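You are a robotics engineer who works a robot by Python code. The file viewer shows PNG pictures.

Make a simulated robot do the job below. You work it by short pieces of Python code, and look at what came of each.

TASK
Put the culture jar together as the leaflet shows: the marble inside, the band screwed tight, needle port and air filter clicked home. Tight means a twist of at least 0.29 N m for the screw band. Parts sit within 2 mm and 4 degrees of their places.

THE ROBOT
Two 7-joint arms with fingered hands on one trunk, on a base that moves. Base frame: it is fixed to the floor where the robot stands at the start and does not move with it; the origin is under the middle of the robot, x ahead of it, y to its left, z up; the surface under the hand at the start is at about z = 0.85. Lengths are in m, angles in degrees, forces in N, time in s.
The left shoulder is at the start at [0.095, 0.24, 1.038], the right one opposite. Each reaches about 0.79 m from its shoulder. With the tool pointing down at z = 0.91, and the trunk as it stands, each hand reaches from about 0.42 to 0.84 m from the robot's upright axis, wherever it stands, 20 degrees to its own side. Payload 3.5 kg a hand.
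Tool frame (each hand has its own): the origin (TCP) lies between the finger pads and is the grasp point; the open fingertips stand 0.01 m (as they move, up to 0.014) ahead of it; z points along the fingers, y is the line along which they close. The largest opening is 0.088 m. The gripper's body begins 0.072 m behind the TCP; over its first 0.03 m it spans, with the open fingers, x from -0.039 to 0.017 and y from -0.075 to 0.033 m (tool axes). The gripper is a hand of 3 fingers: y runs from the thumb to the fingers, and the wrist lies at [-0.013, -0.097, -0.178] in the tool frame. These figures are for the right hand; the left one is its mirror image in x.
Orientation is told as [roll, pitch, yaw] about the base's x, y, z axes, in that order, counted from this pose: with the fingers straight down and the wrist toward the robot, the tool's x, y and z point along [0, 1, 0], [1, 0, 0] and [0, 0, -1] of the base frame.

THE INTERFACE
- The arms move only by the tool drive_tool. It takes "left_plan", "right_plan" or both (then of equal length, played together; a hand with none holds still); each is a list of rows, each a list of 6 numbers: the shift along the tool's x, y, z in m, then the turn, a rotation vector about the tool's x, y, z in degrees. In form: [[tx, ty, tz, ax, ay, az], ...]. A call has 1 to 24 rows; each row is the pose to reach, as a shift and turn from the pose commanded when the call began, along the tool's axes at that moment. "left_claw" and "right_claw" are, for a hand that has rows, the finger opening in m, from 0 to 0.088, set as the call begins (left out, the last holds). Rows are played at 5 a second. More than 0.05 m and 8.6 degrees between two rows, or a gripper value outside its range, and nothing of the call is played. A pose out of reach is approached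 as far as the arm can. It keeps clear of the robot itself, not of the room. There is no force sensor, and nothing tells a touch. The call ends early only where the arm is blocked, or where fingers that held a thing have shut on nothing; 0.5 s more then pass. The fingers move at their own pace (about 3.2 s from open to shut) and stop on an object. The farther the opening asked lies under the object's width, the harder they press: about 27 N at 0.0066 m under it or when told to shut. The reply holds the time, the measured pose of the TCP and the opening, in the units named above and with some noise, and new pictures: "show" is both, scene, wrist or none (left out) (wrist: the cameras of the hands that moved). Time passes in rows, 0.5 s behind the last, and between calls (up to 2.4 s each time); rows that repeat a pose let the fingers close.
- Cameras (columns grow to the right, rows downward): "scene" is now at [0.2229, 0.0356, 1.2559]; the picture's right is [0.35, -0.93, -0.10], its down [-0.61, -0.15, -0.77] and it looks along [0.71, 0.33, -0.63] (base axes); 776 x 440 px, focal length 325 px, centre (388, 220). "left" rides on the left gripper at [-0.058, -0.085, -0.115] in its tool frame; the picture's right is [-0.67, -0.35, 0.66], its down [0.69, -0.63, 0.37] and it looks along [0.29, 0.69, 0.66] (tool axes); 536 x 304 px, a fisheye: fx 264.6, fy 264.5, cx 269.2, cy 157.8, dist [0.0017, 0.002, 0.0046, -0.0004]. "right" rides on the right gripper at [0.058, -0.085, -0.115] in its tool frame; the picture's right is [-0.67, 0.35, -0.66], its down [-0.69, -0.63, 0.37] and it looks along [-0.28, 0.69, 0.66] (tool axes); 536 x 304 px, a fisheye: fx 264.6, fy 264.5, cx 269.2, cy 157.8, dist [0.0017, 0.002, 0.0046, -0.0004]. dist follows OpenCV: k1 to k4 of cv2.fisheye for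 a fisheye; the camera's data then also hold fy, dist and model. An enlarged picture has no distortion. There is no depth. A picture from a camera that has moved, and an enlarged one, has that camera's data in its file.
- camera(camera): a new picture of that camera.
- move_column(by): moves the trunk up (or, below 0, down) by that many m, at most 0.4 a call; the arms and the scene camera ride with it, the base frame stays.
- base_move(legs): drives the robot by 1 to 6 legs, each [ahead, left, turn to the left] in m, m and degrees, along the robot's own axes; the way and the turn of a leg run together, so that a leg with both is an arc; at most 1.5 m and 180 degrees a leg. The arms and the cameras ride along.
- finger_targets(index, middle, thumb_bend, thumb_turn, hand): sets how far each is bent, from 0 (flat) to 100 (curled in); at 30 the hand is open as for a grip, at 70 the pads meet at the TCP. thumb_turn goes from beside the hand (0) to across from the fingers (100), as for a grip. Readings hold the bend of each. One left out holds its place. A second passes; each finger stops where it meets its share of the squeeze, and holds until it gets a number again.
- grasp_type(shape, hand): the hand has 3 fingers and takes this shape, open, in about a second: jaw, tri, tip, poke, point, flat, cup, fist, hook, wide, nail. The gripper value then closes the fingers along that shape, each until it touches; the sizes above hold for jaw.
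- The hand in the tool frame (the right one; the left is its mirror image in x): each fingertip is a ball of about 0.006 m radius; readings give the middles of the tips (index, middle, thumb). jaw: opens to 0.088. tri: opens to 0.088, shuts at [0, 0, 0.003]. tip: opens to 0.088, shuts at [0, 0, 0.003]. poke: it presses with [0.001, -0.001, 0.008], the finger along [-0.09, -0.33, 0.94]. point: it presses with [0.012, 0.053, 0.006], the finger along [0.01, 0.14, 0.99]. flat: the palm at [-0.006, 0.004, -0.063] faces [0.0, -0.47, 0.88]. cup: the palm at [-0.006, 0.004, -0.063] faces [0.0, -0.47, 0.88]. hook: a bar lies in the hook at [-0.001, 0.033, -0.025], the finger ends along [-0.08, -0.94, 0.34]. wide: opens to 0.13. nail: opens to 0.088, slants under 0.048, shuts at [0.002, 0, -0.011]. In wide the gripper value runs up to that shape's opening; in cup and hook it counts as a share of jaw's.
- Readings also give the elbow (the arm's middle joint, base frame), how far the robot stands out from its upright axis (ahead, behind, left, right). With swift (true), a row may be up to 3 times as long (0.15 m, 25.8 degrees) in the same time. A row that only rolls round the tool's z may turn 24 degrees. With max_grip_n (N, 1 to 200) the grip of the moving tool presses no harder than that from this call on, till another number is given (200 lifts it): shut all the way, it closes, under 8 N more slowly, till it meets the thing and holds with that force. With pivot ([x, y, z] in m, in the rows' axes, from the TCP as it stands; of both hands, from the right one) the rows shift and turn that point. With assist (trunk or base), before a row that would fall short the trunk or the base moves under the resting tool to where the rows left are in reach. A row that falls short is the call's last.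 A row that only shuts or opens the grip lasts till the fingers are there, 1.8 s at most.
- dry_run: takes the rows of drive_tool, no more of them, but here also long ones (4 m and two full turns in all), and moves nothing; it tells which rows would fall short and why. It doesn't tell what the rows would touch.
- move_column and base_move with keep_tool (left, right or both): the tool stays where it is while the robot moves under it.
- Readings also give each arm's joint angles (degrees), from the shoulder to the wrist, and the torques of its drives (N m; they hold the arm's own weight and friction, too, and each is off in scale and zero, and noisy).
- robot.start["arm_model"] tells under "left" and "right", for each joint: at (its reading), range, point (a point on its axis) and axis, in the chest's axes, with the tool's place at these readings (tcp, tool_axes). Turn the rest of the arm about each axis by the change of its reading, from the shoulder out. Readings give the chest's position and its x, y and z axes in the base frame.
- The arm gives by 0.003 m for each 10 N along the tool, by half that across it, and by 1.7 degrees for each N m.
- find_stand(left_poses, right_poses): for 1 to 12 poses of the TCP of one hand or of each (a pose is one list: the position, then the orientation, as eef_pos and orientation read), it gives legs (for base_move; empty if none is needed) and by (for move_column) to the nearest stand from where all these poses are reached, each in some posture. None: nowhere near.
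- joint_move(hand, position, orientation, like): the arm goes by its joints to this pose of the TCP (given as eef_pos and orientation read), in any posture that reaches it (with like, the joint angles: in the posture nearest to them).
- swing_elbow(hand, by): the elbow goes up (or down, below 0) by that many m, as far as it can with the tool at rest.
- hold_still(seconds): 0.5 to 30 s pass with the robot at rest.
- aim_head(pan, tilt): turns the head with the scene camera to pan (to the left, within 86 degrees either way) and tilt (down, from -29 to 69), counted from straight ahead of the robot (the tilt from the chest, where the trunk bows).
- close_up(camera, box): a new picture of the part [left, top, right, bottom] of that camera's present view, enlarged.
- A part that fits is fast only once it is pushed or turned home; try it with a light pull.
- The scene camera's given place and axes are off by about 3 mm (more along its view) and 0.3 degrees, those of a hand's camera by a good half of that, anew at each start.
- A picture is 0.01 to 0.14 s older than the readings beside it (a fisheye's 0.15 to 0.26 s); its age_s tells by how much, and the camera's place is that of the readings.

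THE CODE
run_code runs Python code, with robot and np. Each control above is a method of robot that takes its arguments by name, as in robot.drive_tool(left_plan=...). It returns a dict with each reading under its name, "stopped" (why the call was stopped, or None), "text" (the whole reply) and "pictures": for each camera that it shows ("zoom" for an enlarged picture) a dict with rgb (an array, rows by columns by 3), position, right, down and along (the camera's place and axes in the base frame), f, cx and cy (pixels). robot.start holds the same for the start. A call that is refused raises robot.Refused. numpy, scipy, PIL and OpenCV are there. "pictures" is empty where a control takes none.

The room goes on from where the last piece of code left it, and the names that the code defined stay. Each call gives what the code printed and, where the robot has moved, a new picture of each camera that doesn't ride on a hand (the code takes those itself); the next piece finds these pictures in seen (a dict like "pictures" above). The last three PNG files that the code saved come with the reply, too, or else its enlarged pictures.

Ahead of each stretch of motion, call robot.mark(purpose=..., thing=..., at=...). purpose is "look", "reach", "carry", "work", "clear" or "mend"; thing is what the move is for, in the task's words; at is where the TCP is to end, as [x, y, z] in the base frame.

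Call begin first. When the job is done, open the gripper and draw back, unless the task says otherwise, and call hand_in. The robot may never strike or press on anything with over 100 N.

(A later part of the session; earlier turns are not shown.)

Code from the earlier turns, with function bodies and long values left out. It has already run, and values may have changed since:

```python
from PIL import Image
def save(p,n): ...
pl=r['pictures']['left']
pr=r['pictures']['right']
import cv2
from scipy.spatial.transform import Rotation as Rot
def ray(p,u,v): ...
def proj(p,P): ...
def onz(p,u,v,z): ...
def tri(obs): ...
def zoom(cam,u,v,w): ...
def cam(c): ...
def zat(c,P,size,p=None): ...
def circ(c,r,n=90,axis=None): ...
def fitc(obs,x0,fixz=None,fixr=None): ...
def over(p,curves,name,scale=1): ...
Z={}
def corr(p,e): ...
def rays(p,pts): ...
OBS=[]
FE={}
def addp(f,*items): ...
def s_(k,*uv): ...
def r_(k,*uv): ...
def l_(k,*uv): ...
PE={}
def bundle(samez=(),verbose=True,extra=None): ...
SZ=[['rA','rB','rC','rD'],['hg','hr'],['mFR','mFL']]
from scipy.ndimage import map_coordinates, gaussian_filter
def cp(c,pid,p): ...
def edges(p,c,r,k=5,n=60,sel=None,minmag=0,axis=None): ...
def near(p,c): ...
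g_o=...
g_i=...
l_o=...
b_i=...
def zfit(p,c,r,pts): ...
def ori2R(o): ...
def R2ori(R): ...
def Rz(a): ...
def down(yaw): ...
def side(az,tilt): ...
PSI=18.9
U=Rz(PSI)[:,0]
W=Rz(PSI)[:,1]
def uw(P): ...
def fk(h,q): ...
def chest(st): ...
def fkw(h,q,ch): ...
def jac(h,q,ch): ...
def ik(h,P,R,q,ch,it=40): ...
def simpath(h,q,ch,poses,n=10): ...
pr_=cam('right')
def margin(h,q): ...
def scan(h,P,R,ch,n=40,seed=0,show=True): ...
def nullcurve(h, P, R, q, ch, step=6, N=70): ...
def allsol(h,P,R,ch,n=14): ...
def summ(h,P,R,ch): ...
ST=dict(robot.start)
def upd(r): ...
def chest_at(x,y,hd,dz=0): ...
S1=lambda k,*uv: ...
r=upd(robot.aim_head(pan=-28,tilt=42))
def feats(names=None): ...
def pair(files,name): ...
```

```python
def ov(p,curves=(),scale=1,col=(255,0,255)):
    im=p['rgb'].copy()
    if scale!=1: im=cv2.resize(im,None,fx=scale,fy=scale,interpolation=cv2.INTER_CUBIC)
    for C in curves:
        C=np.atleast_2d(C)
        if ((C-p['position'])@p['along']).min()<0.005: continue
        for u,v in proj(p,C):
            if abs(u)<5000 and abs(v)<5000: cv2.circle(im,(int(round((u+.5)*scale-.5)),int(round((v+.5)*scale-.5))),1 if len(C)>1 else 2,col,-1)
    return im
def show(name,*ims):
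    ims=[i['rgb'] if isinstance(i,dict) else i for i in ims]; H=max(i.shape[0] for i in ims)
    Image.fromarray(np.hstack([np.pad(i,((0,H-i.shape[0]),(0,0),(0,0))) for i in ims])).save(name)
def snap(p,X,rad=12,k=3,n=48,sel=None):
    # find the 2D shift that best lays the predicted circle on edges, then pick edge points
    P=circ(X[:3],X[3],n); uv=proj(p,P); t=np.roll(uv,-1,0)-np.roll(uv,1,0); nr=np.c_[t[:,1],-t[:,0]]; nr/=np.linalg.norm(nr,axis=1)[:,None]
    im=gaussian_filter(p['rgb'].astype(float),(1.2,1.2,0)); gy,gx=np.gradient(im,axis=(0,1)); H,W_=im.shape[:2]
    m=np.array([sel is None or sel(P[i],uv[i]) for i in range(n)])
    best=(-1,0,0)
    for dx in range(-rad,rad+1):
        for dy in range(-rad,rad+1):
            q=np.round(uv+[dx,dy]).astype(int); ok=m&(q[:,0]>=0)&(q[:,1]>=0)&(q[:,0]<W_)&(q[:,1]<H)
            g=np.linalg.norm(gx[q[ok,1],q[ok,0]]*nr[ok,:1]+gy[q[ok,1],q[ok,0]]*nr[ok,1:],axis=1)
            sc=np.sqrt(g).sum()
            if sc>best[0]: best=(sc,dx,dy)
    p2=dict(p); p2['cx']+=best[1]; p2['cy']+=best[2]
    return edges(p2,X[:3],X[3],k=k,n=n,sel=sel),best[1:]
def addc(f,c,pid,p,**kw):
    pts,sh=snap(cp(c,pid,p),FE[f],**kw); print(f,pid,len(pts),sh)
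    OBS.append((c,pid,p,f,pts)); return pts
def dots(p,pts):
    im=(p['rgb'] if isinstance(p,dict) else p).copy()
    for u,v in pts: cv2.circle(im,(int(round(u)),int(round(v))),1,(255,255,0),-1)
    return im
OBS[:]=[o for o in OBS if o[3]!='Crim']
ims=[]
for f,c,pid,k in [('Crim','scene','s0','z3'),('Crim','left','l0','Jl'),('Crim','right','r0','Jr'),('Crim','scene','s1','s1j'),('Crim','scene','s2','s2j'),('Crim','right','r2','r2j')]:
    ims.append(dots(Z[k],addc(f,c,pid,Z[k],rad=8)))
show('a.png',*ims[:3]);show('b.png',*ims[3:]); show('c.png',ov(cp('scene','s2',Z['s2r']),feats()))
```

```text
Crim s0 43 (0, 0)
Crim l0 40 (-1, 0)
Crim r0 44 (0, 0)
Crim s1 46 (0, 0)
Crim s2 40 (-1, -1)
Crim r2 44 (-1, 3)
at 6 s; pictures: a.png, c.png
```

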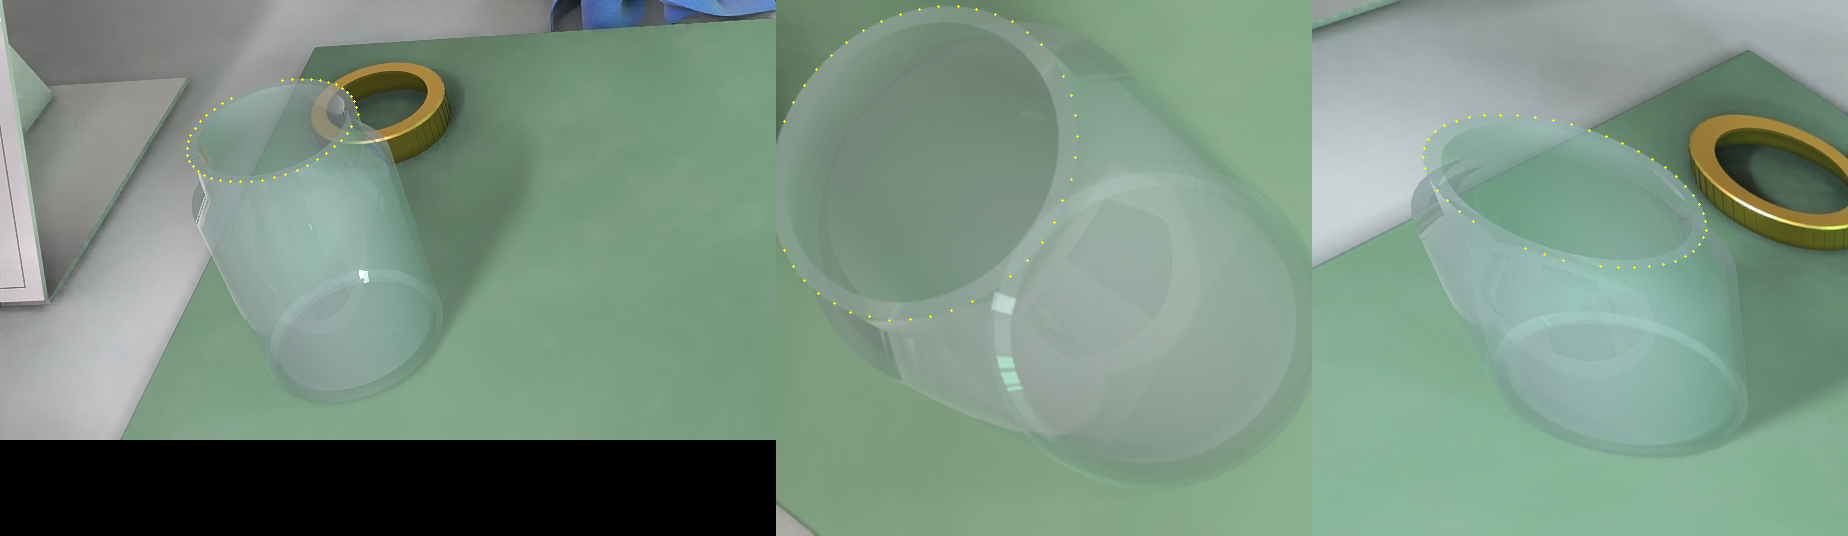

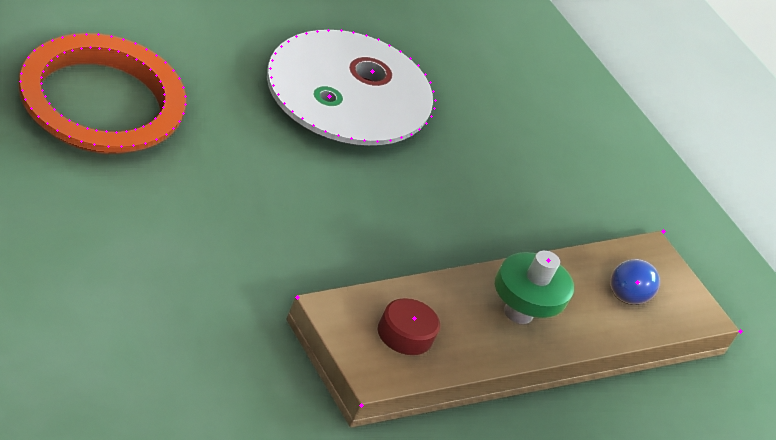

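```python
S2=lambda k,*uv:('scene','s2',Z[k],uv)
addp('rA',S2('s2r',296,296));addp('rB',S2('s2r',661,230));addp('rC',S2('s2r',738,331));addp('rD',S2('s2r',359,404))
addp('marble',S2('s2r',635.5,281.5));addp('ftop',S2('s2r',546.5,260));addp('hg',S2('s2r',328,96));addp('hr',S2('s2r',371,71))
addp('hg',('right','r2',Z['r2r'],(332.5,459.5)));addp('hr',('right','r2',Z['r2r'],(380,478)))
for f,c,pid,k in [('Cgi','scene','s0','sg'),('Cgi','right','r0','rg'),('Cgi','scene','s2','s2r'),('Cgi','right','r2','r2r'),('Cbi','scene','s0','z3'),('Cbi','left','l0','lb'),('Cbi','scene','s1','s1j'),('Cbi','scene','s2','s2j'),('Cbi','right','r2','r2j'),('Clid','scene','s0','sg'),('Clid','right','r0','rg'),('Clid','scene','s2','s2r'),('Clid','right','r2','r2r')]:
    addc(f,c,pid,Z[k],rad=10)
bundle(SZ)
ch=chest(ST)
print(fkw('right',ST['right_joint angles'],ch)[0],ST['right_eef_pos'],fkw('left',ST['left_joint angles'],ch)[0],ST['left_eef_pos'])
for az in(-55,-70):
    sol=allsol('left',[.498,.35,.92],side(PSI+az,15),ch,20)
    for q,e in sol[::4]:
        if margin('left',q)>10 and q[1]>5: print(az,q.round(0),uw(e),e[2].round(2))
s2j=cp('scene','s2',Z['s2j']); c=FE['Crim']
show('a.png',ov(s2j,[circ([c[0],c[1],z],r,60) for z,r in[(0.861,.039),(0.955,.039),(.966,.032)]]),ov(cp('scene','s1',Z['s1j']),[circ([c[0],c[1],z],r,60) for z,r in[(0.861,.039),(0.955,.039),(.966,.032)]]))
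```

```text
Cgi s0 48 (0, 0)
Cgi r0 48 (0, 0)
Cgi s2 48 (0, -1)
Cgi r2 48 (-2, 8)
Cbi s0 48 (-1, 0)
Cbi l0 48 (-2, -1)
Cbi s1 48 (0, 0)
Cbi s2 46 (-1, -1)
Cbi r2 20 (-1, 2)
Clid s0 47 (-1, 0)
Clid r0 45 (0, -1)
Clid s2 45 (-2, -1)
Clid r2 33 (-3, 3)
cost 13.68401201160233
scene [-3.1  0.9  4.3] [-0.01 -0.06 -0.17]
left [ 0.9 -0.4 -1.8] [ 0.09  0.06 -0.21]
right [ 1.2 -0.2  3.9] [-0.06 -0.01  0.11]
Cbi [0.6404 0.4244 0.8797 0.0277]
Cgi [0.7302 0.1021 0.8708 0.0243]
Clid [0.7465 0.0028 0.8704 0.0324]
Crim [0.4986 0.3491 0.9835 0.0324]
ftop [ 0.6271 -0.0378  0.9024]
hg [0.7378 0.0127 0.8705]
hr [ 0.755  -0.0067  0.8705]
mFL [0.6992 0.5137 0.8613]
mFR [ 0.9009 -0.0695  0.8613]
marble [ 0.6412 -0.0804  0.881 ]
ptop [0.6121 0.0048 0.8837]
rA [0.6261 0.0405 0.8742]
rB [ 0.6748 -0.101   0.8742]
rC [ 0.6282 -0.1166  0.8742]
rD [0.5792 0.025  0.8743]
[0.38113756 0.40518579 1.32961142] [0.3844, 0.4078, 1.3278] [0.18770243 0.69849427 1.26678852] [0.1907, 0.7011, 1.2648]
-55 [ 35.  18. -56. 109. -10. -60. 155.] [0.252 0.495] 0.9
-55 [ 26.  10. -47. 108. -10. -53. 137.] [0.214 0.457] 0.87
-55 [  68.   29.  -89.  109.   -0.  -80. -158.] [0.363 0.532] 1.03
-55 [  80.   28. -101.  109.    6.  -86. -143.] [0.392 0.515] 1.08
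-55 [  92.   24. -113.  109.   12.  -91. -128.] [0.412 0.485] 1.13
-55 [ 102.   18. -124.  109.   19.  -95. -112.] [0.422 0.44 ] 1.17
-55 [ 113.    9. -134.  108.   27.  -97.  -97.] [0.42  0.384] 1.21
-55 [ 29.  13. -50. 108. 140.  55. -66.] [0.226 0.471] 0.88
-55 [ 40.  21. -60. 109. 137.  63. -51.] [0.27  0.508] 0.91
-55 [ 52.  26. -73. 109. 135.  71. -38.] [0.315 0.53 ] 0.96
-55 [ 65.  29. -86. 109. 134.  79. -26.] [0.356 0.533] 1.02
-55 [  79.   28. -100.  109.  135.   86.  -14.] [0.389 0.517] 1.08
-55 [  92.   24. -113.  109.  138.   91.   -1.] [0.413 0.482] 1.13
-55 [ 104.   17. -125.  109.  143.   95.   13.] [0.423 0.432] 1.18
-55 [ 115.    7. -136.  108.  150.   97.   28.] [0.418 0.371] 1.22
-70 [ 44.  28. -61. 107.  -3. -41. 152.] [0.283 0.546] 0.94
-70 [ 37.  23. -52. 107.   5. -39. 134.] [0.256 0.523] 0.91
-70 [ 30.  16. -44. 106.  13. -39. 115.] [0.229 0.492] 0.89
-70 [ 24.   9. -36. 106.  22. -40.  97.] [0.205 0.454] 0.87
-70 [  80.   35. -101.  107.  -13.  -59. -149.] [0.38  0.548] 1.09
-70 [  91.   31. -113.  107.  -11.  -66. -133.] [0.401 0.52 ] 1.14
-70 [ 101.   25. -125.  107.   -7.  -74. -118.] [0.415 0.481] 1.18
-70 [ 110.   17. -135.  106.   -1.  -81. -102.] [0.421 0.431] 1.21
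-70 [ 50.  31. -67. 107. 151.  43. -39.] [0.301 0.556] 0.97
-70 [ 60.  34. -79. 107. 144.  48. -23.] [0.332 0.564] 1.01
-70 [ 72.  36. -92. 107. 138.  54.  -9.] [0.362 0.559] 1.06
-70 [  84.   34. -105.  107.  134.   62.    4.] [0.389 0.539] 1.11
-70 [  96.   29. -119.  107.  132.   70.   16.] [0.409 0.502] 1.16
-70 [ 107.   20. -132.  107.  133.   78.   28.] [0.42  0.448] 1.2
at 6 s; pictures: a.png
```

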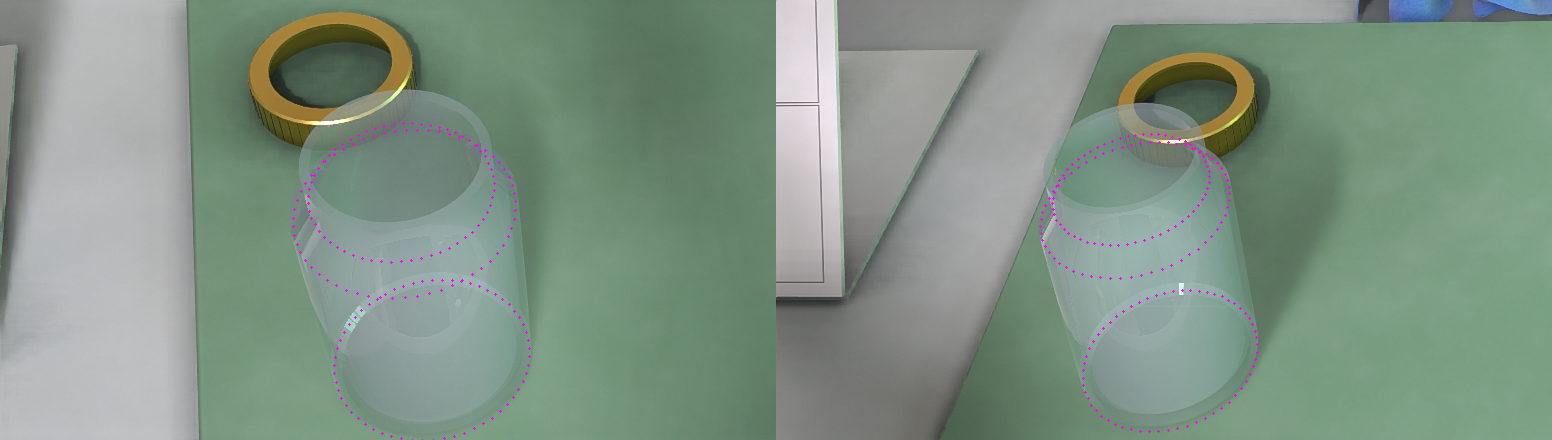

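```python
JAR=FE['Crim'][:3].copy()
RL=side(PSI-72,15); PLg=np.array([JAR[0],JAR[1],0.915])-RL@[0.001,0,0.001]
PLpre=PLg-0.11*RL[:,2]-0.03*RL[:,1]+[0,0,0.05]
def jpath(h,q0,q1):
    for s in np.linspace(0,1,9):
        P,R,pts,_=fkw(h,np.array(q0)*(1-s)+np.array(q1)*s,ch); print('  tcp',uw(P),P[2].round(2),'wrist',uw(pts[5]),pts[5][2].round(2),'elbow',uw(pts[3]),pts[3][2].round(2))
for seed in ([65,32,-86,108,138,55,-15],[40,25,-55,107,3,-40,140]):
    qL,e,_=ik('left',PLpre,RL,seed,ch); print(qL.round(0),e); jpath('left',ST['left_joint angles'],qL)
PRpre=FE['marble']+[0,0,0.09]; RR=down(PSI+20)
qR,e,_=ik('right',PRpre,RR,[10,70,0,106,95,-80,18],ch); print(qR.round(0),e); jpath('right',ST['right_joint angles'],qR)
CMD={h:(np.array(ST[h+'_eef_pos']),ori2R(ST[h+'_orientation'])) for h in('left','right')}
def row(h,P,R):
    P0,R_=CMD[h]; return [*(R_.T@(np.array(P)-P0)),*np.degrees(Rot.from_matrix(R_.T@R).as_rotvec())]
print(robot.dry_run(left_plan=[row('left',PLpre,RL),row('left',PLg,RL)])['text'])
print(robot.dry_run(right_plan=[row('right',PRpre,RR),row('right',FE['marble'],RR),row('right',JAR+[0,0,.05],down(PSI+80)),row('right',JAR,down(PSI+130))])['text'])
```

```text
[ 69.  61. -85. 132. 145.  48. -13.] 4.843452322497889e-05
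  tcp [0.404 0.6  ] 1.27 wrist [0.305 0.591] 1.44 elbow [0.067 0.672] 1.31
  tcp [0.436 0.564] 1.22 wrist [0.333 0.621] 1.39 elbow [0.079 0.691] 1.27
  tcp [0.467 0.52 ] 1.19 wrist [0.361 0.63 ] 1.32 elbow [0.097 0.705] 1.24
  tcp [0.495 0.472] 1.17 wrist [0.387 0.618] 1.26 elbow [0.121 0.713] 1.2
  tcp [0.518 0.425] 1.15 wrist [0.408 0.588] 1.2 elbow [0.151 0.714] 1.18
  tcp [0.535 0.379] 1.13 wrist [0.42  0.545] 1.14 elbow [0.184 0.709] 1.15
  tcp [0.545 0.335] 1.09 wrist [0.418 0.494] 1.1 elbow [0.219 0.697] 1.13
  tcp [0.542 0.294] 1.05 wrist [0.404 0.442] 1.06 elbow [0.254 0.68 ] 1.12
  tcp [0.523 0.261] 0.99 wrist [0.377 0.398] 1.03 elbow [0.288 0.658] 1.11
[ 38.  49. -48. 131.  17. -43. 142.] 1.907264243874203e-05
  tcp [0.404 0.6  ] 1.27 wrist [0.305 0.591] 1.44 elbow [0.067 0.672] 1.31
  tcp [0.441 0.632] 1.21 wrist [0.332 0.623] 1.38 elbow [0.08  0.694] 1.26
  tcp [0.477 0.643] 1.15 wrist [0.358 0.635] 1.32 elbow [0.097 0.709] 1.22
  tcp [0.512 0.631] 1.09 wrist [0.38  0.629] 1.25 elbow [0.116 0.716] 1.18
  tcp [0.542 0.594] 1.04 wrist [0.397 0.605] 1.19 elbow [0.136 0.715] 1.13
  tcp [0.564 0.533] 1.01 wrist [0.406 0.566] 1.13 elbow [0.158 0.706] 1.09
  tcp [0.571 0.452] 0.98 wrist [0.407 0.515] 1.08 elbow [0.181 0.69 ] 1.05
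  tcp [0.559 0.358] 0.98 wrist [0.397 0.457] 1.05 elbow [0.203 0.666] 1.01
  tcp [0.523 0.261] 0.99 wrist [0.377 0.398] 1.03 elbow [0.224 0.637] 0.98
[-20.  73.  38. 105. 108. -79.  13.] 2.9102411339439666e-05
  tcp [0.492 0.26 ] 1.33 wrist [0.4   0.227] 1.51 elbow [ 0.373 -0.052] 1.44
  tcp [0.454 0.319] 1.3 wrist [0.477 0.199] 1.46 elbow [ 0.448 -0.072] 1.37
  tcp [0.463 0.326] 1.36 wrist [0.549 0.148] 1.41 elbow [ 0.492 -0.107] 1.29
  tcp [0.569 0.259] 1.42 wrist [0.605 0.076] 1.34 elbow [ 0.501 -0.152] 1.2
  tcp [0.715 0.128] 1.39 wrist [ 0.636 -0.013] 1.27 elbow [ 0.475 -0.203] 1.13
  tcp [ 0.806 -0.028] 1.27 wrist [ 0.633 -0.109] 1.2 elbow [ 0.422 -0.254] 1.07
  tcp [ 0.796 -0.161] 1.12 wrist [ 0.6   -0.201] 1.16 elbow [ 0.353 -0.298] 1.05
  tcp [ 0.705 -0.246] 1.01 wrist [ 0.548 -0.277] 1.14 elbow [ 0.279 -0.332] 1.05
  tcp [ 0.581 -0.284] 0.97 wrist [ 0.494 -0.329] 1.15 elbow [ 0.214 -0.352] 1.09
left hand would fall short: row 1, 2 (row 1: joint 1, 7 at its end (1 is at the shoulder); short by 0.11 m and 19.0 degrees; another posture of the arm reaches the last pose; with assist the robot looks for a place from which the rows are in reach)
left fingertips at the last pose, as now bent (base frame): [[0.538, 0.376, 0.922], [0.538, 0.379, 0.908], [0.458, 0.318, 0.917]]
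right hand would fall short: row 1, 2, 3, 4 (row 1: joint 7 at its end (1 is at the shoulder); short by 0.15 m and 2.0 degrees; another posture of the arm reaches the last pose; with assist the robot looks for a place from which the rows are in reach)
right fingertips at the last pose, as now bent (base frame): [[0.453, 0.37, 0.983], [0.459, 0.382, 0.982], [0.54, 0.323, 0.984]]
at 6 s; pictures: scene
```

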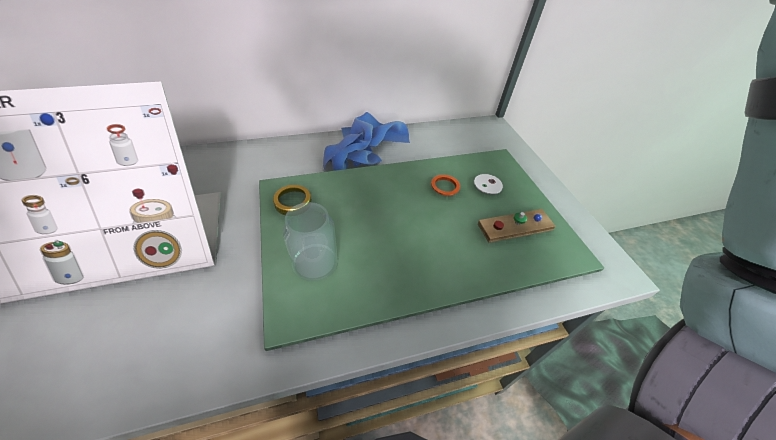

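```python
s1=dict(Z['s1r']); s1.update(f=325.2,cx=388,cy=220)
X,e=tri([(s1,662,50),(pr_,427,64)]); print('shelf corner',uw(X),X[2],e)
def brief(*hs):
    for h in hs: print(h,ST[h+'_eef_pos'],ST[h+'_orientation'],'w',ST[h+'_width'],'q',ST[h+'_joint angles'],'tq',ST[h+'_joint torques'],'elbow',uw(np.array(ST[h+'_elbow'])),ST[h+'_elbow'][2],'tips',ST[h+'_fingertips'],'bend',ST[h+'_bend'])
    print('t',ST['clock'],'chest',ST['chest position'])
robot.mark(purpose='reach',thing='culture jar',at=PLg.round(3).tolist())
upd(robot.grasp_type(shape='wide',hand='left'))
upd(robot.joint_move(hand='left',position=PLpre.tolist(),orientation=R2ori(RL).tolist(),like=[66,58,-82,131,147,46,-16])); CMD['left']=(PLpre.copy(),RL.copy()); print(PLpre,R2ori(RL)); brief('left')
```

```text
shelf corner [ 0.867 -0.498] 1.3201857907231898 [0.0032687326726416922, 0.0032687326726417152]
[0.41037861 0.41664573 0.99469484] [-75.    0.   36.9]
left [0.4095, 0.4179, 0.9943] [-75.0, 0.0, 37.0] w 0.1288 q [66.4, 61.0, -81.8, 133.0, 146.8, 48.5, -16.9] tq [10.42, 5.71, 5.12, 2.15, -0.45, -0.02, -0.11] elbow [0.283 0.662] 1.1017 tips [[-0.0044, 0.0696, -0.0119], [0.0092, 0.0715, -0.0114], [-0.0001, -0.0718, -0.013]] bend [13.0, 15.0, 0.0, 100.0]
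t 10.1 chest [0.0517, 0.1983, 1.1579]
at 10 s; pictures: scene
```

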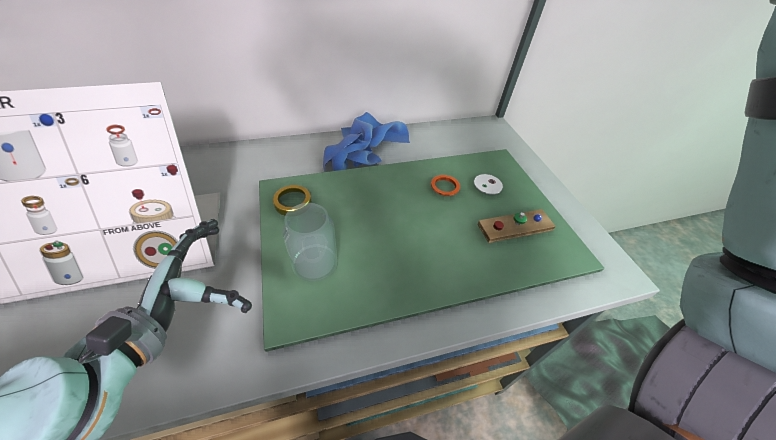

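```python
robot.mark(purpose='reach',thing='marble',at=FE['marble'].round(3).tolist())
upd(robot.joint_move(hand='right',position=PRpre.tolist(),orientation=R2ori(RR).tolist(),like=[-15,72,32,105,106,-80,14])); CMD['right']=(PRpre.copy(),RR.copy()); print(PRpre,R2ori(RR)); brief('right','left')
pr3=cam('right');pl3=cam('left')
Z['r3r']=zat('right',FE['ftop']-[0,0,.02],0.17,pr3); Z['l3j']=zat('left',JAR-[0,0,.06],0.17,pl3)
show('a.png',pr3,pl3); show('b.png',ov(cp('right','r3',Z['r3r']),feats()),ov(cp('left','l3',Z['l3j']),feats(['Crim'])+[circ([*JAR[:2],.861],.039)]))
```

```text
[ 0.64124883 -0.08039658  0.97096325] [ 0.   0.  38.9]
right [0.6437, -0.0817, 0.9697] [0.0, 0.3, 38.9] w 0.0879 q [-19.5, 72.2, 37.8, 104.6, 107.4, -79.6, 12.5] tq [1.24, 11.73, 7.3, 1.64, 0.05, 0.18, 0.07] elbow [ 0.214 -0.352] 1.0872 tips [[0.0048, 0.0485, 0.0024], [-0.0091, 0.0498, 0.0037], [-0.0002, -0.0503, 0.0011]] bend [30.0, 30.0, 30.0, 97.0]
left [0.4111, 0.416, 0.9959] [-75.0, 0.0, 37.0] w 0.1288 q [66.4, 60.9, -81.7, 132.7, 146.8, 48.2, -16.7] tq [10.67, 6.14, 5.1, 2.41, -0.45, 0.02, -0.12] elbow [0.283 0.662] 1.1017 tips [[-0.0044, 0.0696, -0.0119], [0.0092, 0.0715, -0.0114], [-0.0001, -0.0718, -0.013]] bend [13.0, 15.0, 0.0, 100.0]
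t 14.9 chest [0.0518, 0.1952, 1.1581]
at 15 s; pictures: scene, a.png, b.png
```

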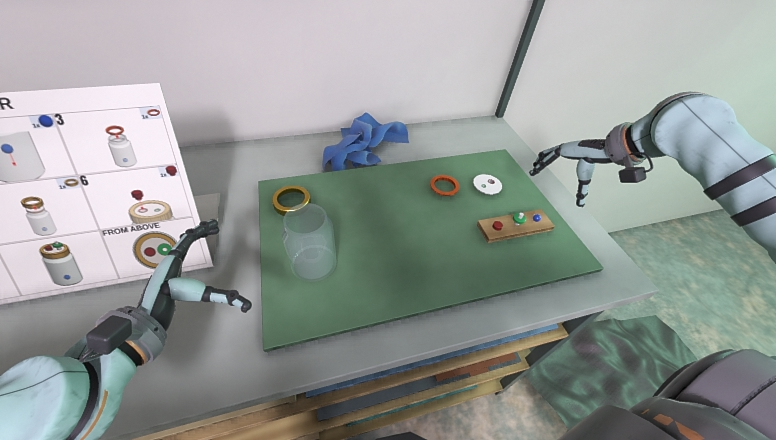

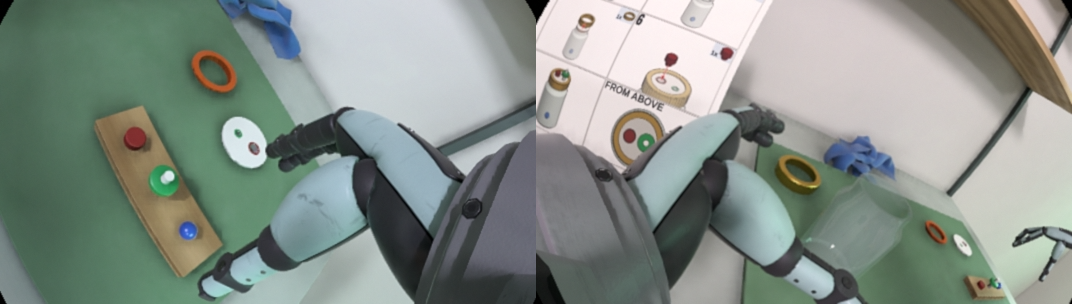

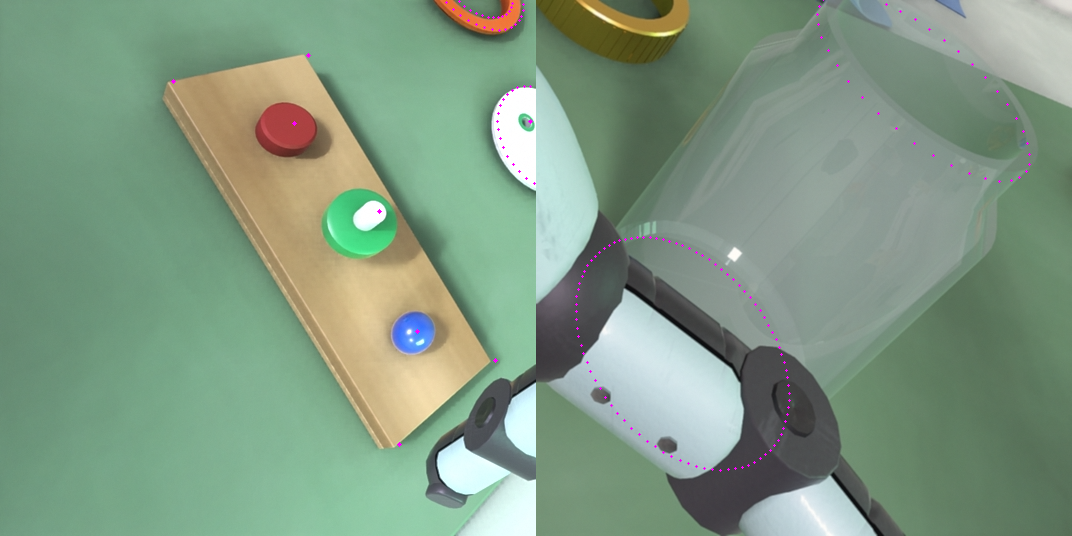

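```python
def Mof(p):
    M=np.array([p['right'],p['down'],p['along']]).T; U_,_,Vt=np.linalg.svd(M); return U_@Vt
MOUNT={}
for h,p in(('left',pl),('right',pr)):
    R_=ori2R(robot.start[h+'_orientation']); MOUNT[h]=(R_.T@(p['position']-robot.start[h+'_eef_pos']),R_.T@Mof(p)); print(h,MOUNT[h][0].round(4),MOUNT[h][1].T.round(4))
def tool(h,p):
    R_=Mof(p)@MOUNT[h][1].T; return p['position']-R_@MOUNT[h][0],R_
def tp(h,p):
    P,R_=tool(h,p); return P.round(4),R2ori(R_).round(2)
print('before',tp('right',pr3),tp('left',pl3))
for i in range(3):
    pr3=cam('right');pl3=cam('left');print(tp('right',pr3),tp('left',pl3))
Z['r3r']=zat('right',FE['ftop']-[0,0,.02],0.17,pr3); Z['l3j']=zat('left',JAR-[0,0,.04],0.19,pl3);Z['r3g']=zat('right',[.738,.05,.87],0.18,pr3)
show('b.png',ov(cp('right','r3',Z['r3r']),feats()),ov(cp('right','r3',Z['r3g']),feats()),ov(cp('left','l3',Z['l3j']),feats(['Crim','Cbi'])+[circ([*JAR[:2],.861],.039)]))
```

```text
left [-0.0571 -0.0852 -0.1167] [[-0.67   -0.3471  0.6562]
 [ 0.6851 -0.6297  0.3663]
 [ 0.2861  0.695   0.6597]]
right [ 0.0579 -0.0862 -0.1154] [[-0.6681  0.3489 -0.6572]
 [-0.6873 -0.6277  0.3655]
 [-0.285   0.6959  0.6592]]
before (array([ 0.6414, -0.0805,  0.9686]), array([ 0.17,  0.23, 38.86])) (array([0.4115, 0.4143, 0.9964]), array([-7.498e+01, -2.000e-02,  3.693e+01]))
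(array([ 0.6414, -0.0805,  0.9686]), array([ 0.17,  0.23, 38.86])) (array([0.4115, 0.4143, 0.9964]), array([-7.498e+01, -2.000e-02,  3.693e+01]))
(array([ 0.6414, -0.0805,  0.9686]), array([ 0.17,  0.23, 38.86])) (array([0.4115, 0.4143, 0.9964]), array([-7.498e+01, -2.000e-02,  3.693e+01]))
(array([ 0.6414, -0.0805,  0.9686]), array([ 0.17,  0.23, 38.86])) (array([0.4115, 0.4143, 0.9964]), array([-7.498e+01, -2.000e-02,  3.693e+01]))
at 15 s; pictures: b.png
```

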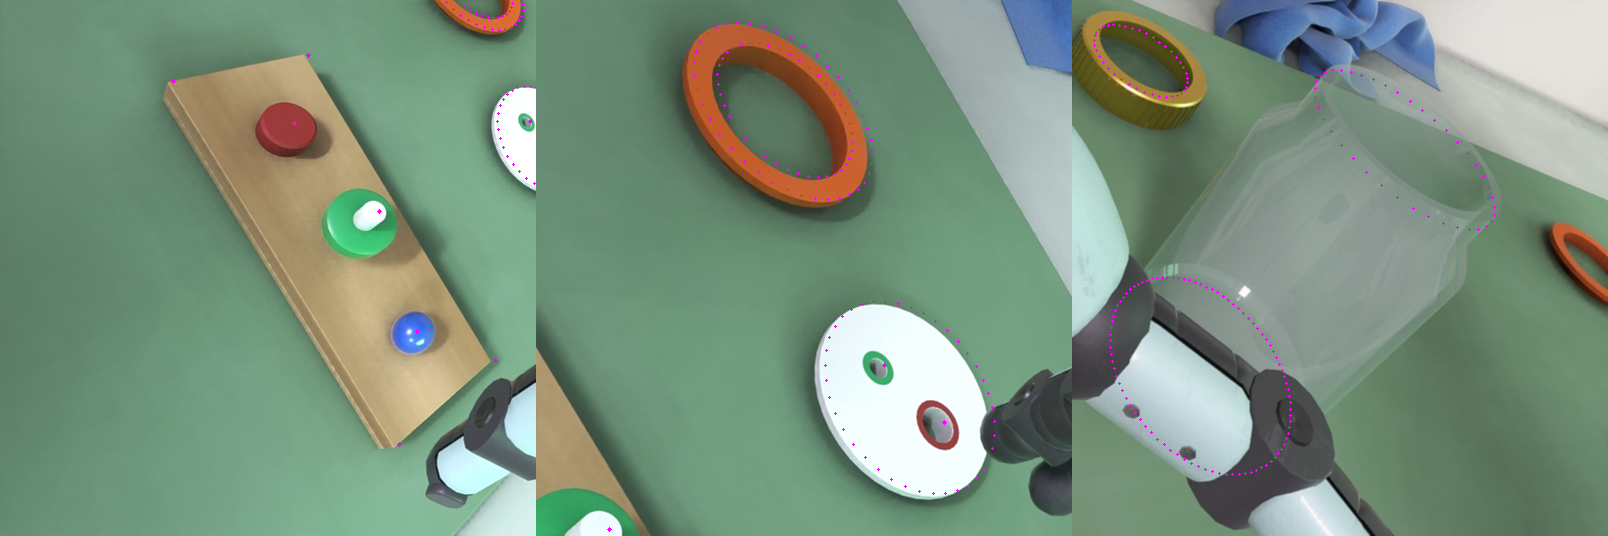

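```python
MOUNT['left']=(np.array([-.058,-.085,-.115]),MOUNT['left'][1]); MOUNT['right']=(np.array([.058,-.085,-.115]),MOUNT['right'][1])
# average the mirrored mount rotations
Mx=np.diag([-1,1,1]); Mr=(MOUNT['right'][1]+Mx@MOUNT['left'][1]@Mx)/2; U_,_,Vt=np.linalg.svd(Mr); Mr=U_@Vt
MOUNT['right']=(MOUNT['right'][0],Mr); MOUNT['left']=(MOUNT['left'][0],Mx@Mr@Mx)
R3=lambda k,*uv:('right','r3',Z[k],uv)
addp('rA',R3('r3r',304.5,55));addp('rB',R3('r3r',490.5,362));addp('rC',R3('r3r',394,446.5));addp('rD',R3('r3r',168,82.5))
addp('marble',R3('r3r',413.5,332.5));addp('hg',R3('r3g',342,367.5));addp('hr',R3('r3g',401.5,424.5))
addc('Cgi','right','r3',Z['r3g']);addc('Clid','right','r3',Z['r3g'])
p1=addc('Crim','left','l3',Z['l3j'],rad=18);p2=addc('Cbi','left','l3',Z['l3j'])
Z['l3r']=zat('left',[.68,.0,.87],0.24,pl3)
p3=addc('Cgi','left','l3',Z['l3r']);p4=addc('Clid','left','l3',Z['l3r'])
bundle(SZ)
for k,v in PE.items(): print(k,(v[:3]*1000).round(1),np.degrees(v[3:]).round(2))
show('b.png',ov(cp('right','r3',Z['r3r']),feats()),dots(ov(cp('left','l3',Z['l3j']),feats(['Crim','Cbi'])+[circ([*FE['Crim'][:2],.861],.039)]),[*p1,*p2]),dots(ov(cp('left','l3',Z['l3r']),feats()),[*p3,*p4]))
```

```text
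Cgi r3 48 (-6, 3)
Clid r3 40 (-6, 3)
Crim l3 43 (7, -7)
Cbi l3 48 (5, -5)
Cgi l3 30 (4, -5)
Clid l3 39 (4, -5)
cost 25.319536994302887
scene [-3.6 -0.3  2.6] [-0.01 -0.04 -0.1 ]
left [-0.5 -0.5 -3.6] [ 0.05  0.03 -0.12]
right [ 2.5 -1.   2.2] [-0.05  0.03  0.16]
Cbi [0.6401 0.4246 0.8818 0.0277]
Cgi [0.7298 0.1021 0.8724 0.0243]
Clid [0.746  0.0026 0.8718 0.0324]
Crim [0.4983 0.3494 0.9855 0.0324]
ftop [ 0.6265 -0.0378  0.904 ]
hg [0.7372 0.0127 0.8721]
hr [ 0.7543 -0.0067  0.8721]
mFL [0.6994 0.5141 0.8631]
mFR [ 0.9001 -0.0696  0.8631]
marble [ 0.6409 -0.0805  0.8823]
ptop [0.6116 0.0049 0.8853]
rA [0.6256 0.0407 0.876 ]
rB [ 0.6739 -0.1011  0.8759]
rC [ 0.6273 -0.1166  0.8759]
rD [0.5786 0.0251 0.8759]
l0 [ 0.  -0.2  0. ] [ 0.07  0.03 -0.05]
r0 [-0.1  0.2  0. ] [-0.1  -0.07  0.05]
s0 [-0.1  0.   0.1] [ 0.   -0.01  0.01]
s1 [-0.  -0.1  0.1] [ 0.02 -0.02 -0.01]
r2 [-0.1 -0.1  0. ] [ 0.02 -0.02  0.  ]
s2 [ 0.1  0.1 -0.1] [-0.02  0.03 -0.01]
l3 [-0.1  0.2 -0.1] [-0.06 -0.03  0.03]
r3 [ 0.4 -0.1  0. ] [ 0.06  0.11 -0.03]
at 15 s; pictures: b.png
```

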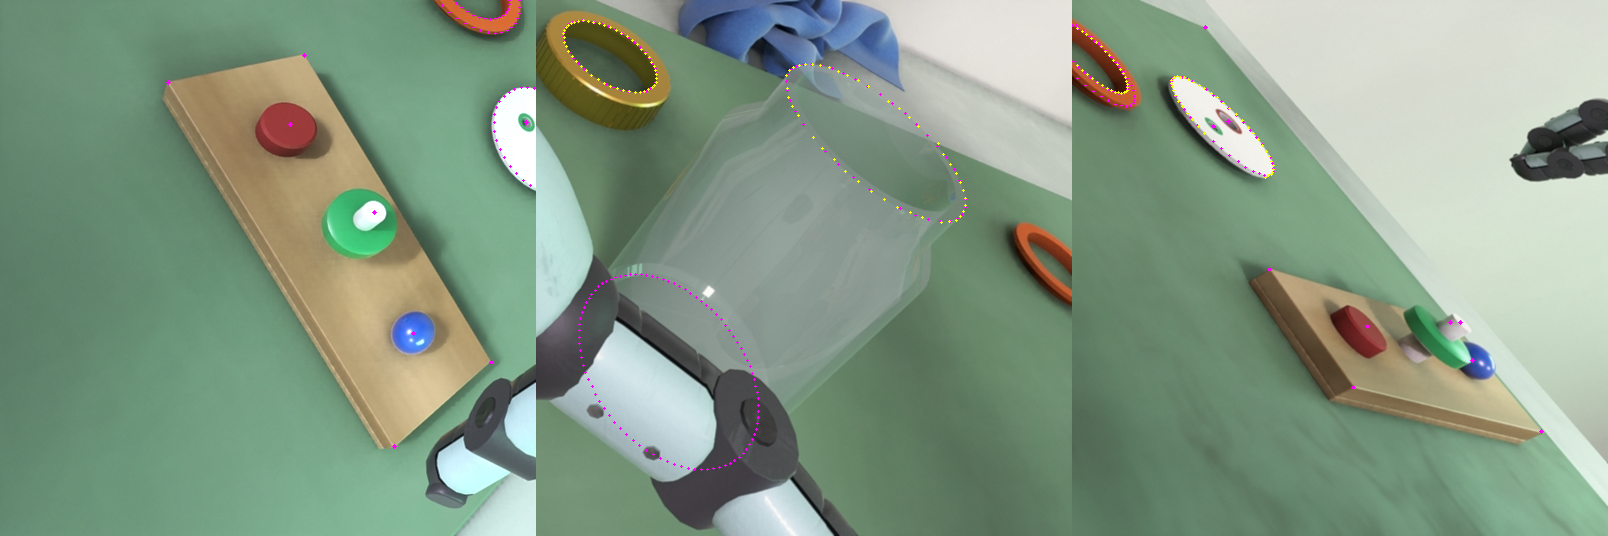

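```python
from scipy.interpolate import PchipInterpolator
def mkrows(h,wps,n=None,v=0.035,w=7.0):
    pts=np.array([[0]*6]+[row(h,P,R) for P,R in wps])
    d=np.maximum(np.linalg.norm(np.diff(pts[:,:3],axis=0),axis=1)/v,np.linalg.norm(np.diff(pts[:,3:],axis=0),axis=1)/w); d=np.maximum(d,0.3)
    s=np.r_[0,np.cumsum(d)]; f=PchipInterpolator(s,pts)
    n=n or max(2,int(np.ceil(s[-1]*1.25))+1)
    t=np.arange(1,n+1)/n; t=0.5*t+0.5*(3*t**2-2*t**3)
    return f(t*s[-1])
def go(left=None,right=None,n=None,v=0.035,w=7.0,hold=0,dry=False,**kw):
    hs={h:x for h,x in(('left',left),('right',right)) if x}
    n=n or min(24-hold,max(len(mkrows(h,x,None,v,w)) for h,x in hs.items()))
    a={}
    for h,x in hs.items():
        r_=mkrows(h,x,n,v,w); a[h+'_plan']=r_.tolist()+[r_[-1].tolist()]*hold
    if dry: print(n,'rows',robot.dry_run(**a)['text']); return a
    r=upd(robot.drive_tool(**a,**kw))
    for h,x in hs.items():
        if r['stopped']: CMD[h]=tool(h,cam(h))
        else: CMD[h]=(np.array(x[-1][0],float),np.array(x[-1][1]))
    extra=[l for l in r['text'].split('\n') if l.split(':')[0] not in robot.start]
    if extra: print(extra)
    return r
def where(h):
    p=cam(h); P,R_=tool(h,p); print(h,'cam-derived',P.round(4),R2ori(R_).round(2),'minus cmd mm',((P-CMD[h][0])*1000).round(1),'deg',np.degrees(Rot.from_matrix(R_@CMD[h][1].T).as_rotvec()).round(2)); return p,P,R_
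JAR=FE['Crim'][:3].copy(); PLg=np.array([JAR[0],JAR[1],0.917])-RL@[0.001,0,0.002]
MB=FE['marble'].copy(); PRg=MB-RR@[-0.0015,0,0.004]
robot.mark(purpose='reach',thing='marble',at=PRg.round(3).tolist())
L=[(PLg-0.05*RL[:,2]+[0,0,0.01],RL),(PLg,RL)]; Rr_=[(PRg+[0,0,0.022],RR)]
go(left=L,right=Rr_,n=10,dry=True)
go(left=L,right=Rr_,n=10,left_claw=0.105,right_claw=0.032); brief('left','right')
pl4,PL,RLm=where('left');pr4,PR,RRm=where('right'); show('a.png',pl4,pr4)
```

```text
10 rows every row is in reach
left fingertips at the last pose, as now bent (base frame): [[0.547, 0.401, 0.926], [0.546, 0.404, 0.913], [0.433, 0.318, 0.922]]
right fingertips at the last pose, as now bent (base frame): [[0.675, -0.045, 0.906], [0.684, -0.055, 0.905], [0.601, -0.111, 0.907]]
["left joints allow a turn about the tool's z of: [310.0, -20.0]", "right joints allow a turn about the tool's z of: [110.0, -100.0]"]
left [0.4987, 0.3498, 0.9196] [-75.0, 0.0, 37.0] w 0.1046 q [64.1, 36.2, -83.1, 107.3, 141.3, 46.9, -16.2] tq [11.46, 3.55, 5.53, 3.16, -0.44, -0.04, -0.07] elbow [0.342 0.569] 1.0279 tips [[-0.0048, 0.0583, -0.0032], [0.0091, 0.0587, -0.0004], [-0.0003, -0.0591, -0.0033]] bend [25.0, 24.0, 0.0, 100.0]
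right [0.6411, -0.0797, 0.9073] [-0.1, 0.3, 38.9] w 0.0317 q [-17.7, 66.0, 30.5, 104.2, 99.3, -73.8, 8.0] tq [0.56, 11.69, 7.37, 2.64, 0.11, 0.13, 0.09] elbow [ 0.206 -0.343] 1.0505 tips [[0.0051, 0.0221, 0.0035], [-0.0088, 0.0219, 0.0031], [0.0002, -0.0223, 0.0028]] bend [55.0, 56.0, 56.0, 100.0]
t 17.9 chest [0.0523, 0.1949, 1.1581]
left cam-derived [0.4972 0.3501 0.9194] [-7.501e+01  5.000e-02  3.684e+01] minus cmd mm [-0.1 -0.7  0.9] deg [-0.03  0.03 -0.06]
right cam-derived [ 0.6385 -0.0808  0.9089] [-2.000e-02  2.200e-01  3.891e+01] minus cmd mm [-1.5 -1.4  0.6] deg [-0.16  0.15  0.01]
at 18 s; pictures: scene, a.png
```

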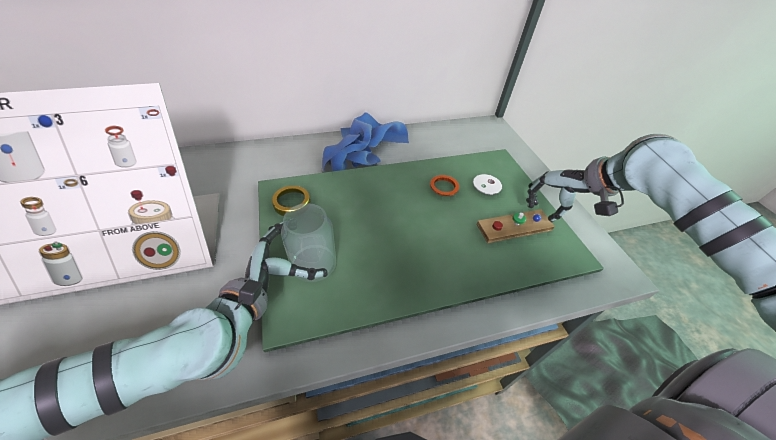

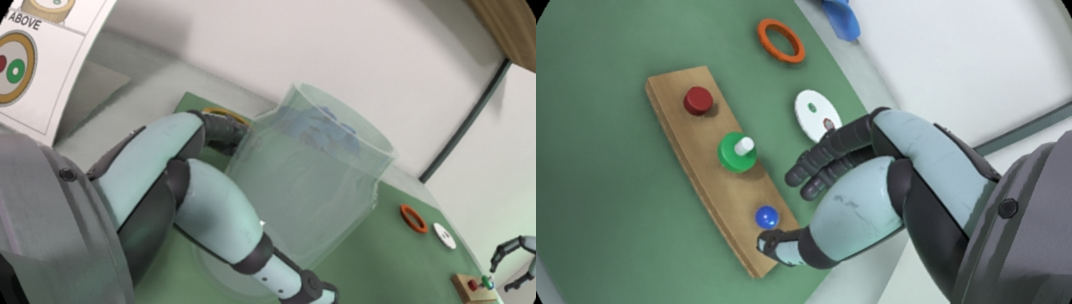

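```python
def ball(p,c,r,n=20):
    d=np.array(c)-p['position']; return circ(c,r,n,axis=d/np.linalg.norm(d))
def tips(h,P,R_): return P+np.array(ST[h+'_fingertips'])@R_.T
pl4,PL,RLm=where('left');pr4,PR,RRm=where('right')
Z['r4r']=zat('right',FE['ftop']-[0,0,.025],0.17,pr4); Z['r4m']=zat('right',MB+[0,0,.012],0.07,pr4); Z['l4m']=zat('left',MB+[0,0,.012],0.07,pl4); Z['s4m']=zat('scene',MB+[0,0,.012],0.07); Z['l4j']=zat('left',JAR,0.1,pl4)
ims=[]
for c,pid,k in [('right','r4','r4m'),('left','l4','l4m'),('scene','s4','s4m'),('right','r4','r4r'),('left','l4','l4j')]:
    p=cp(c,pid,Z[k]); ims.append(ov(p,feats()+[ball(p,t,.006) for t in tips('right',PR,RRm)]+[ball(p,MB,.008)]))
show('a.png',*ims[:3]);show('b.png',*ims[3:])
```

```text
left cam-derived [0.4972 0.3501 0.9194] [-7.501e+01  5.000e-02  3.684e+01] minus cmd mm [-0.1 -0.7  0.9] deg [-0.03  0.03 -0.06]
right cam-derived [ 0.6385 -0.0808  0.9089] [-2.000e-02  2.200e-01  3.891e+01] minus cmd mm [-1.5 -1.4  0.6] deg [-0.16  0.15  0.01]
at 18 s; pictures: a.png, b.png
```

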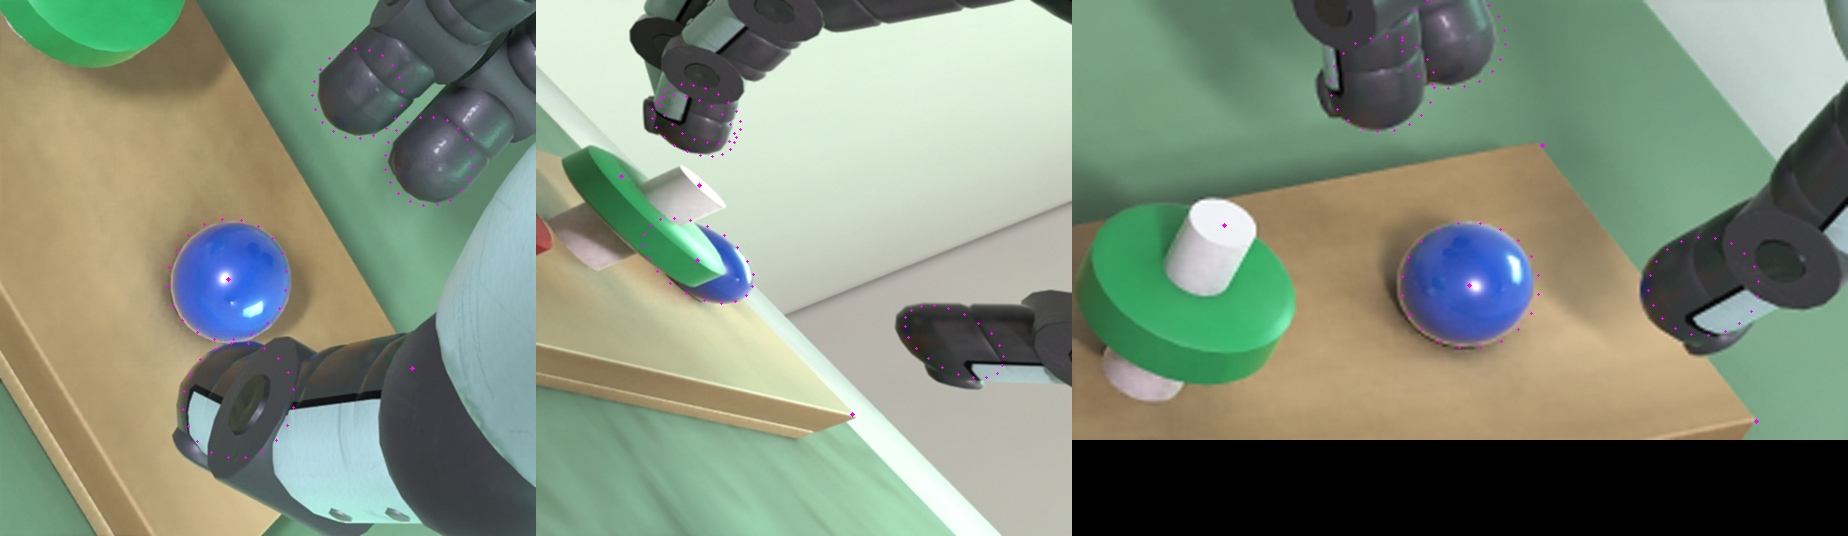

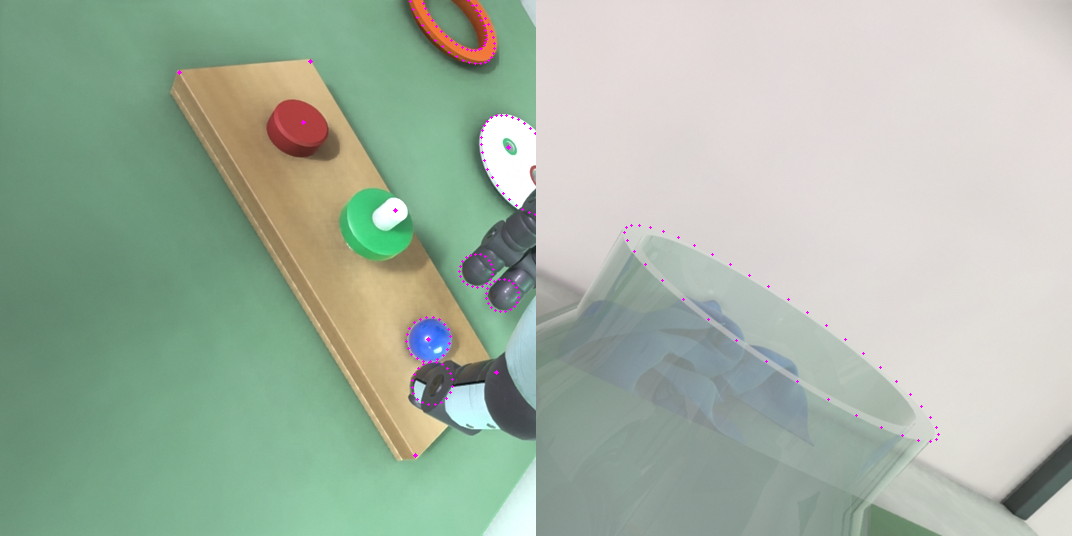

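```python
def sync(h):
    p,P,R_=where(h); CMD[h]=(P,R_); return p
sync('right');sync('left')
PRg=np.array([MB[0],MB[1],0.8858])-RR@[-0.0015,0,0]
go(left=[(PLg,RL)],right=[(PRg,RR)],n=4,left_claw=0.088,right_claw=0.026); brief('left','right'); where('right');where('left')
go(left=[CMD['left']],right=[CMD['right']],n=1,left_claw=0.0,right_claw=0.0,max_grip_n=9); brief('left','right')
pl5,PL,RLm=where('left');pr5,PR,RRm=where('right')
show('a.png',zat('right',MB,0.07,pr5),ov(cp('left','l5',pl5),feats(['Crim'])),zat('scene',MB,0.07))
```

```text
right cam-derived [ 0.6385 -0.0808  0.9089] [-2.000e-02  2.200e-01  3.891e+01] minus cmd mm [-1.5 -1.4  0.6] deg [-0.16  0.15  0.01]
left cam-derived [0.4972 0.3501 0.9194] [-7.501e+01  5.000e-02  3.684e+01] minus cmd mm [-0.1 -0.7  0.9] deg [-0.03  0.03 -0.06]
["left joints allow a turn about the tool's z of: [310.0, -20.0]", "right joints allow a turn about the tool's z of: [100.0, -110.0]"]
left [0.4978, 0.3529, 0.9186] [-75.0, 0.0, 37.0] w 0.0782 q [64.0, 36.2, -83.1, 107.2, 141.2, 46.7, -16.1] tq [11.89, 3.27, 5.7, 2.73, -0.56, 0.17, -0.1] elbow [0.342 0.57 ] 1.0261 tips [[-0.0047, 0.0453, 0.0025], [0.0087, 0.0461, 0.0031], [0.0001, -0.0433, 0.0026]] bend [34.0, 33.0, 35.0, 98.0]
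right [0.6406, -0.0781, 0.8859] [0.0, 0.3, 38.9] w 0.0248 q [-16.4, 64.0, 27.6, 103.1, 96.7, -72.0, 6.1] tq [0.58, 11.43, 7.48, 2.98, 0.08, 0.17, 0.05] elbow [ 0.208 -0.339] 1.0419 tips [[0.0049, 0.019, 0.0031], [-0.009, 0.0185, 0.0024], [-0.0001, -0.0192, 0.0025]] bend [58.0, 58.0, 59.0, 100.0]
t 19.1 chest [0.0522, 0.195, 1.1581]
right cam-derived [ 0.6402 -0.0792  0.8863] [ 0.09  0.19 38.92] minus cmd mm [0.2 0.2 0.5] deg [-0.05  0.2   0.02]
left cam-derived [0.4987 0.3518 0.9173] [-75.03   0.08  36.96] minus cmd mm [ 1.4  1.  -1.2] deg [-0.07  0.05  0.06]
["left joints allow a turn about the tool's z of: [310.0, -20.0]", "right joints allow a turn about the tool's z of: [100.0, -110.0]"]
left [0.4977, 0.3531, 0.9188] [-75.0, 0.0, 37.0] w 0.079 q [64.0, 36.2, -83.1, 107.2, 141.2, 46.7, -16.1] tq [12.3, 1.93, 5.38, 2.5, -0.37, -0.14, -0.08] elbow [0.342 0.57 ] 1.0261 tips [[-0.0047, 0.0443, 0.0035], [0.0093, 0.0438, 0.0043], [-0.0001, -0.044, 0.0027]] bend [35.0, 36.0, 33.0, 98.0]
right [0.6405, -0.0784, 0.886] [0.0, 0.3, 38.9] w 0.0081 q [-16.3, 64.0, 27.6, 103.0, 96.7, -72.0, 6.1] tq [0.69, 11.68, 7.0, 2.6, 0.03, 0.11, 0.09] elbow [ 0.208 -0.339] 1.0419 tips [[0.0062, 0.0089, 0.0037], [-0.009, 0.0107, 0.0032], [0.0001, -0.0104, 0.0027]] bend [68.0, 65.0, 66.0, 100.0]
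t 20.7 chest [0.0518, 0.1949, 1.1581]
left cam-derived [0.4982 0.3518 0.9175] [-7.503e+01  6.000e-02  3.695e+01] minus cmd mm [ 1.   1.1 -1. ] deg [-0.06  0.03  0.05]
right cam-derived [ 0.64   -0.0794  0.8864] [ 0.09  0.17 38.92] minus cmd mm [ 0.1 -0.   0.6] deg [-0.04  0.18  0.01]
at 21 s; pictures: scene, a.png
```

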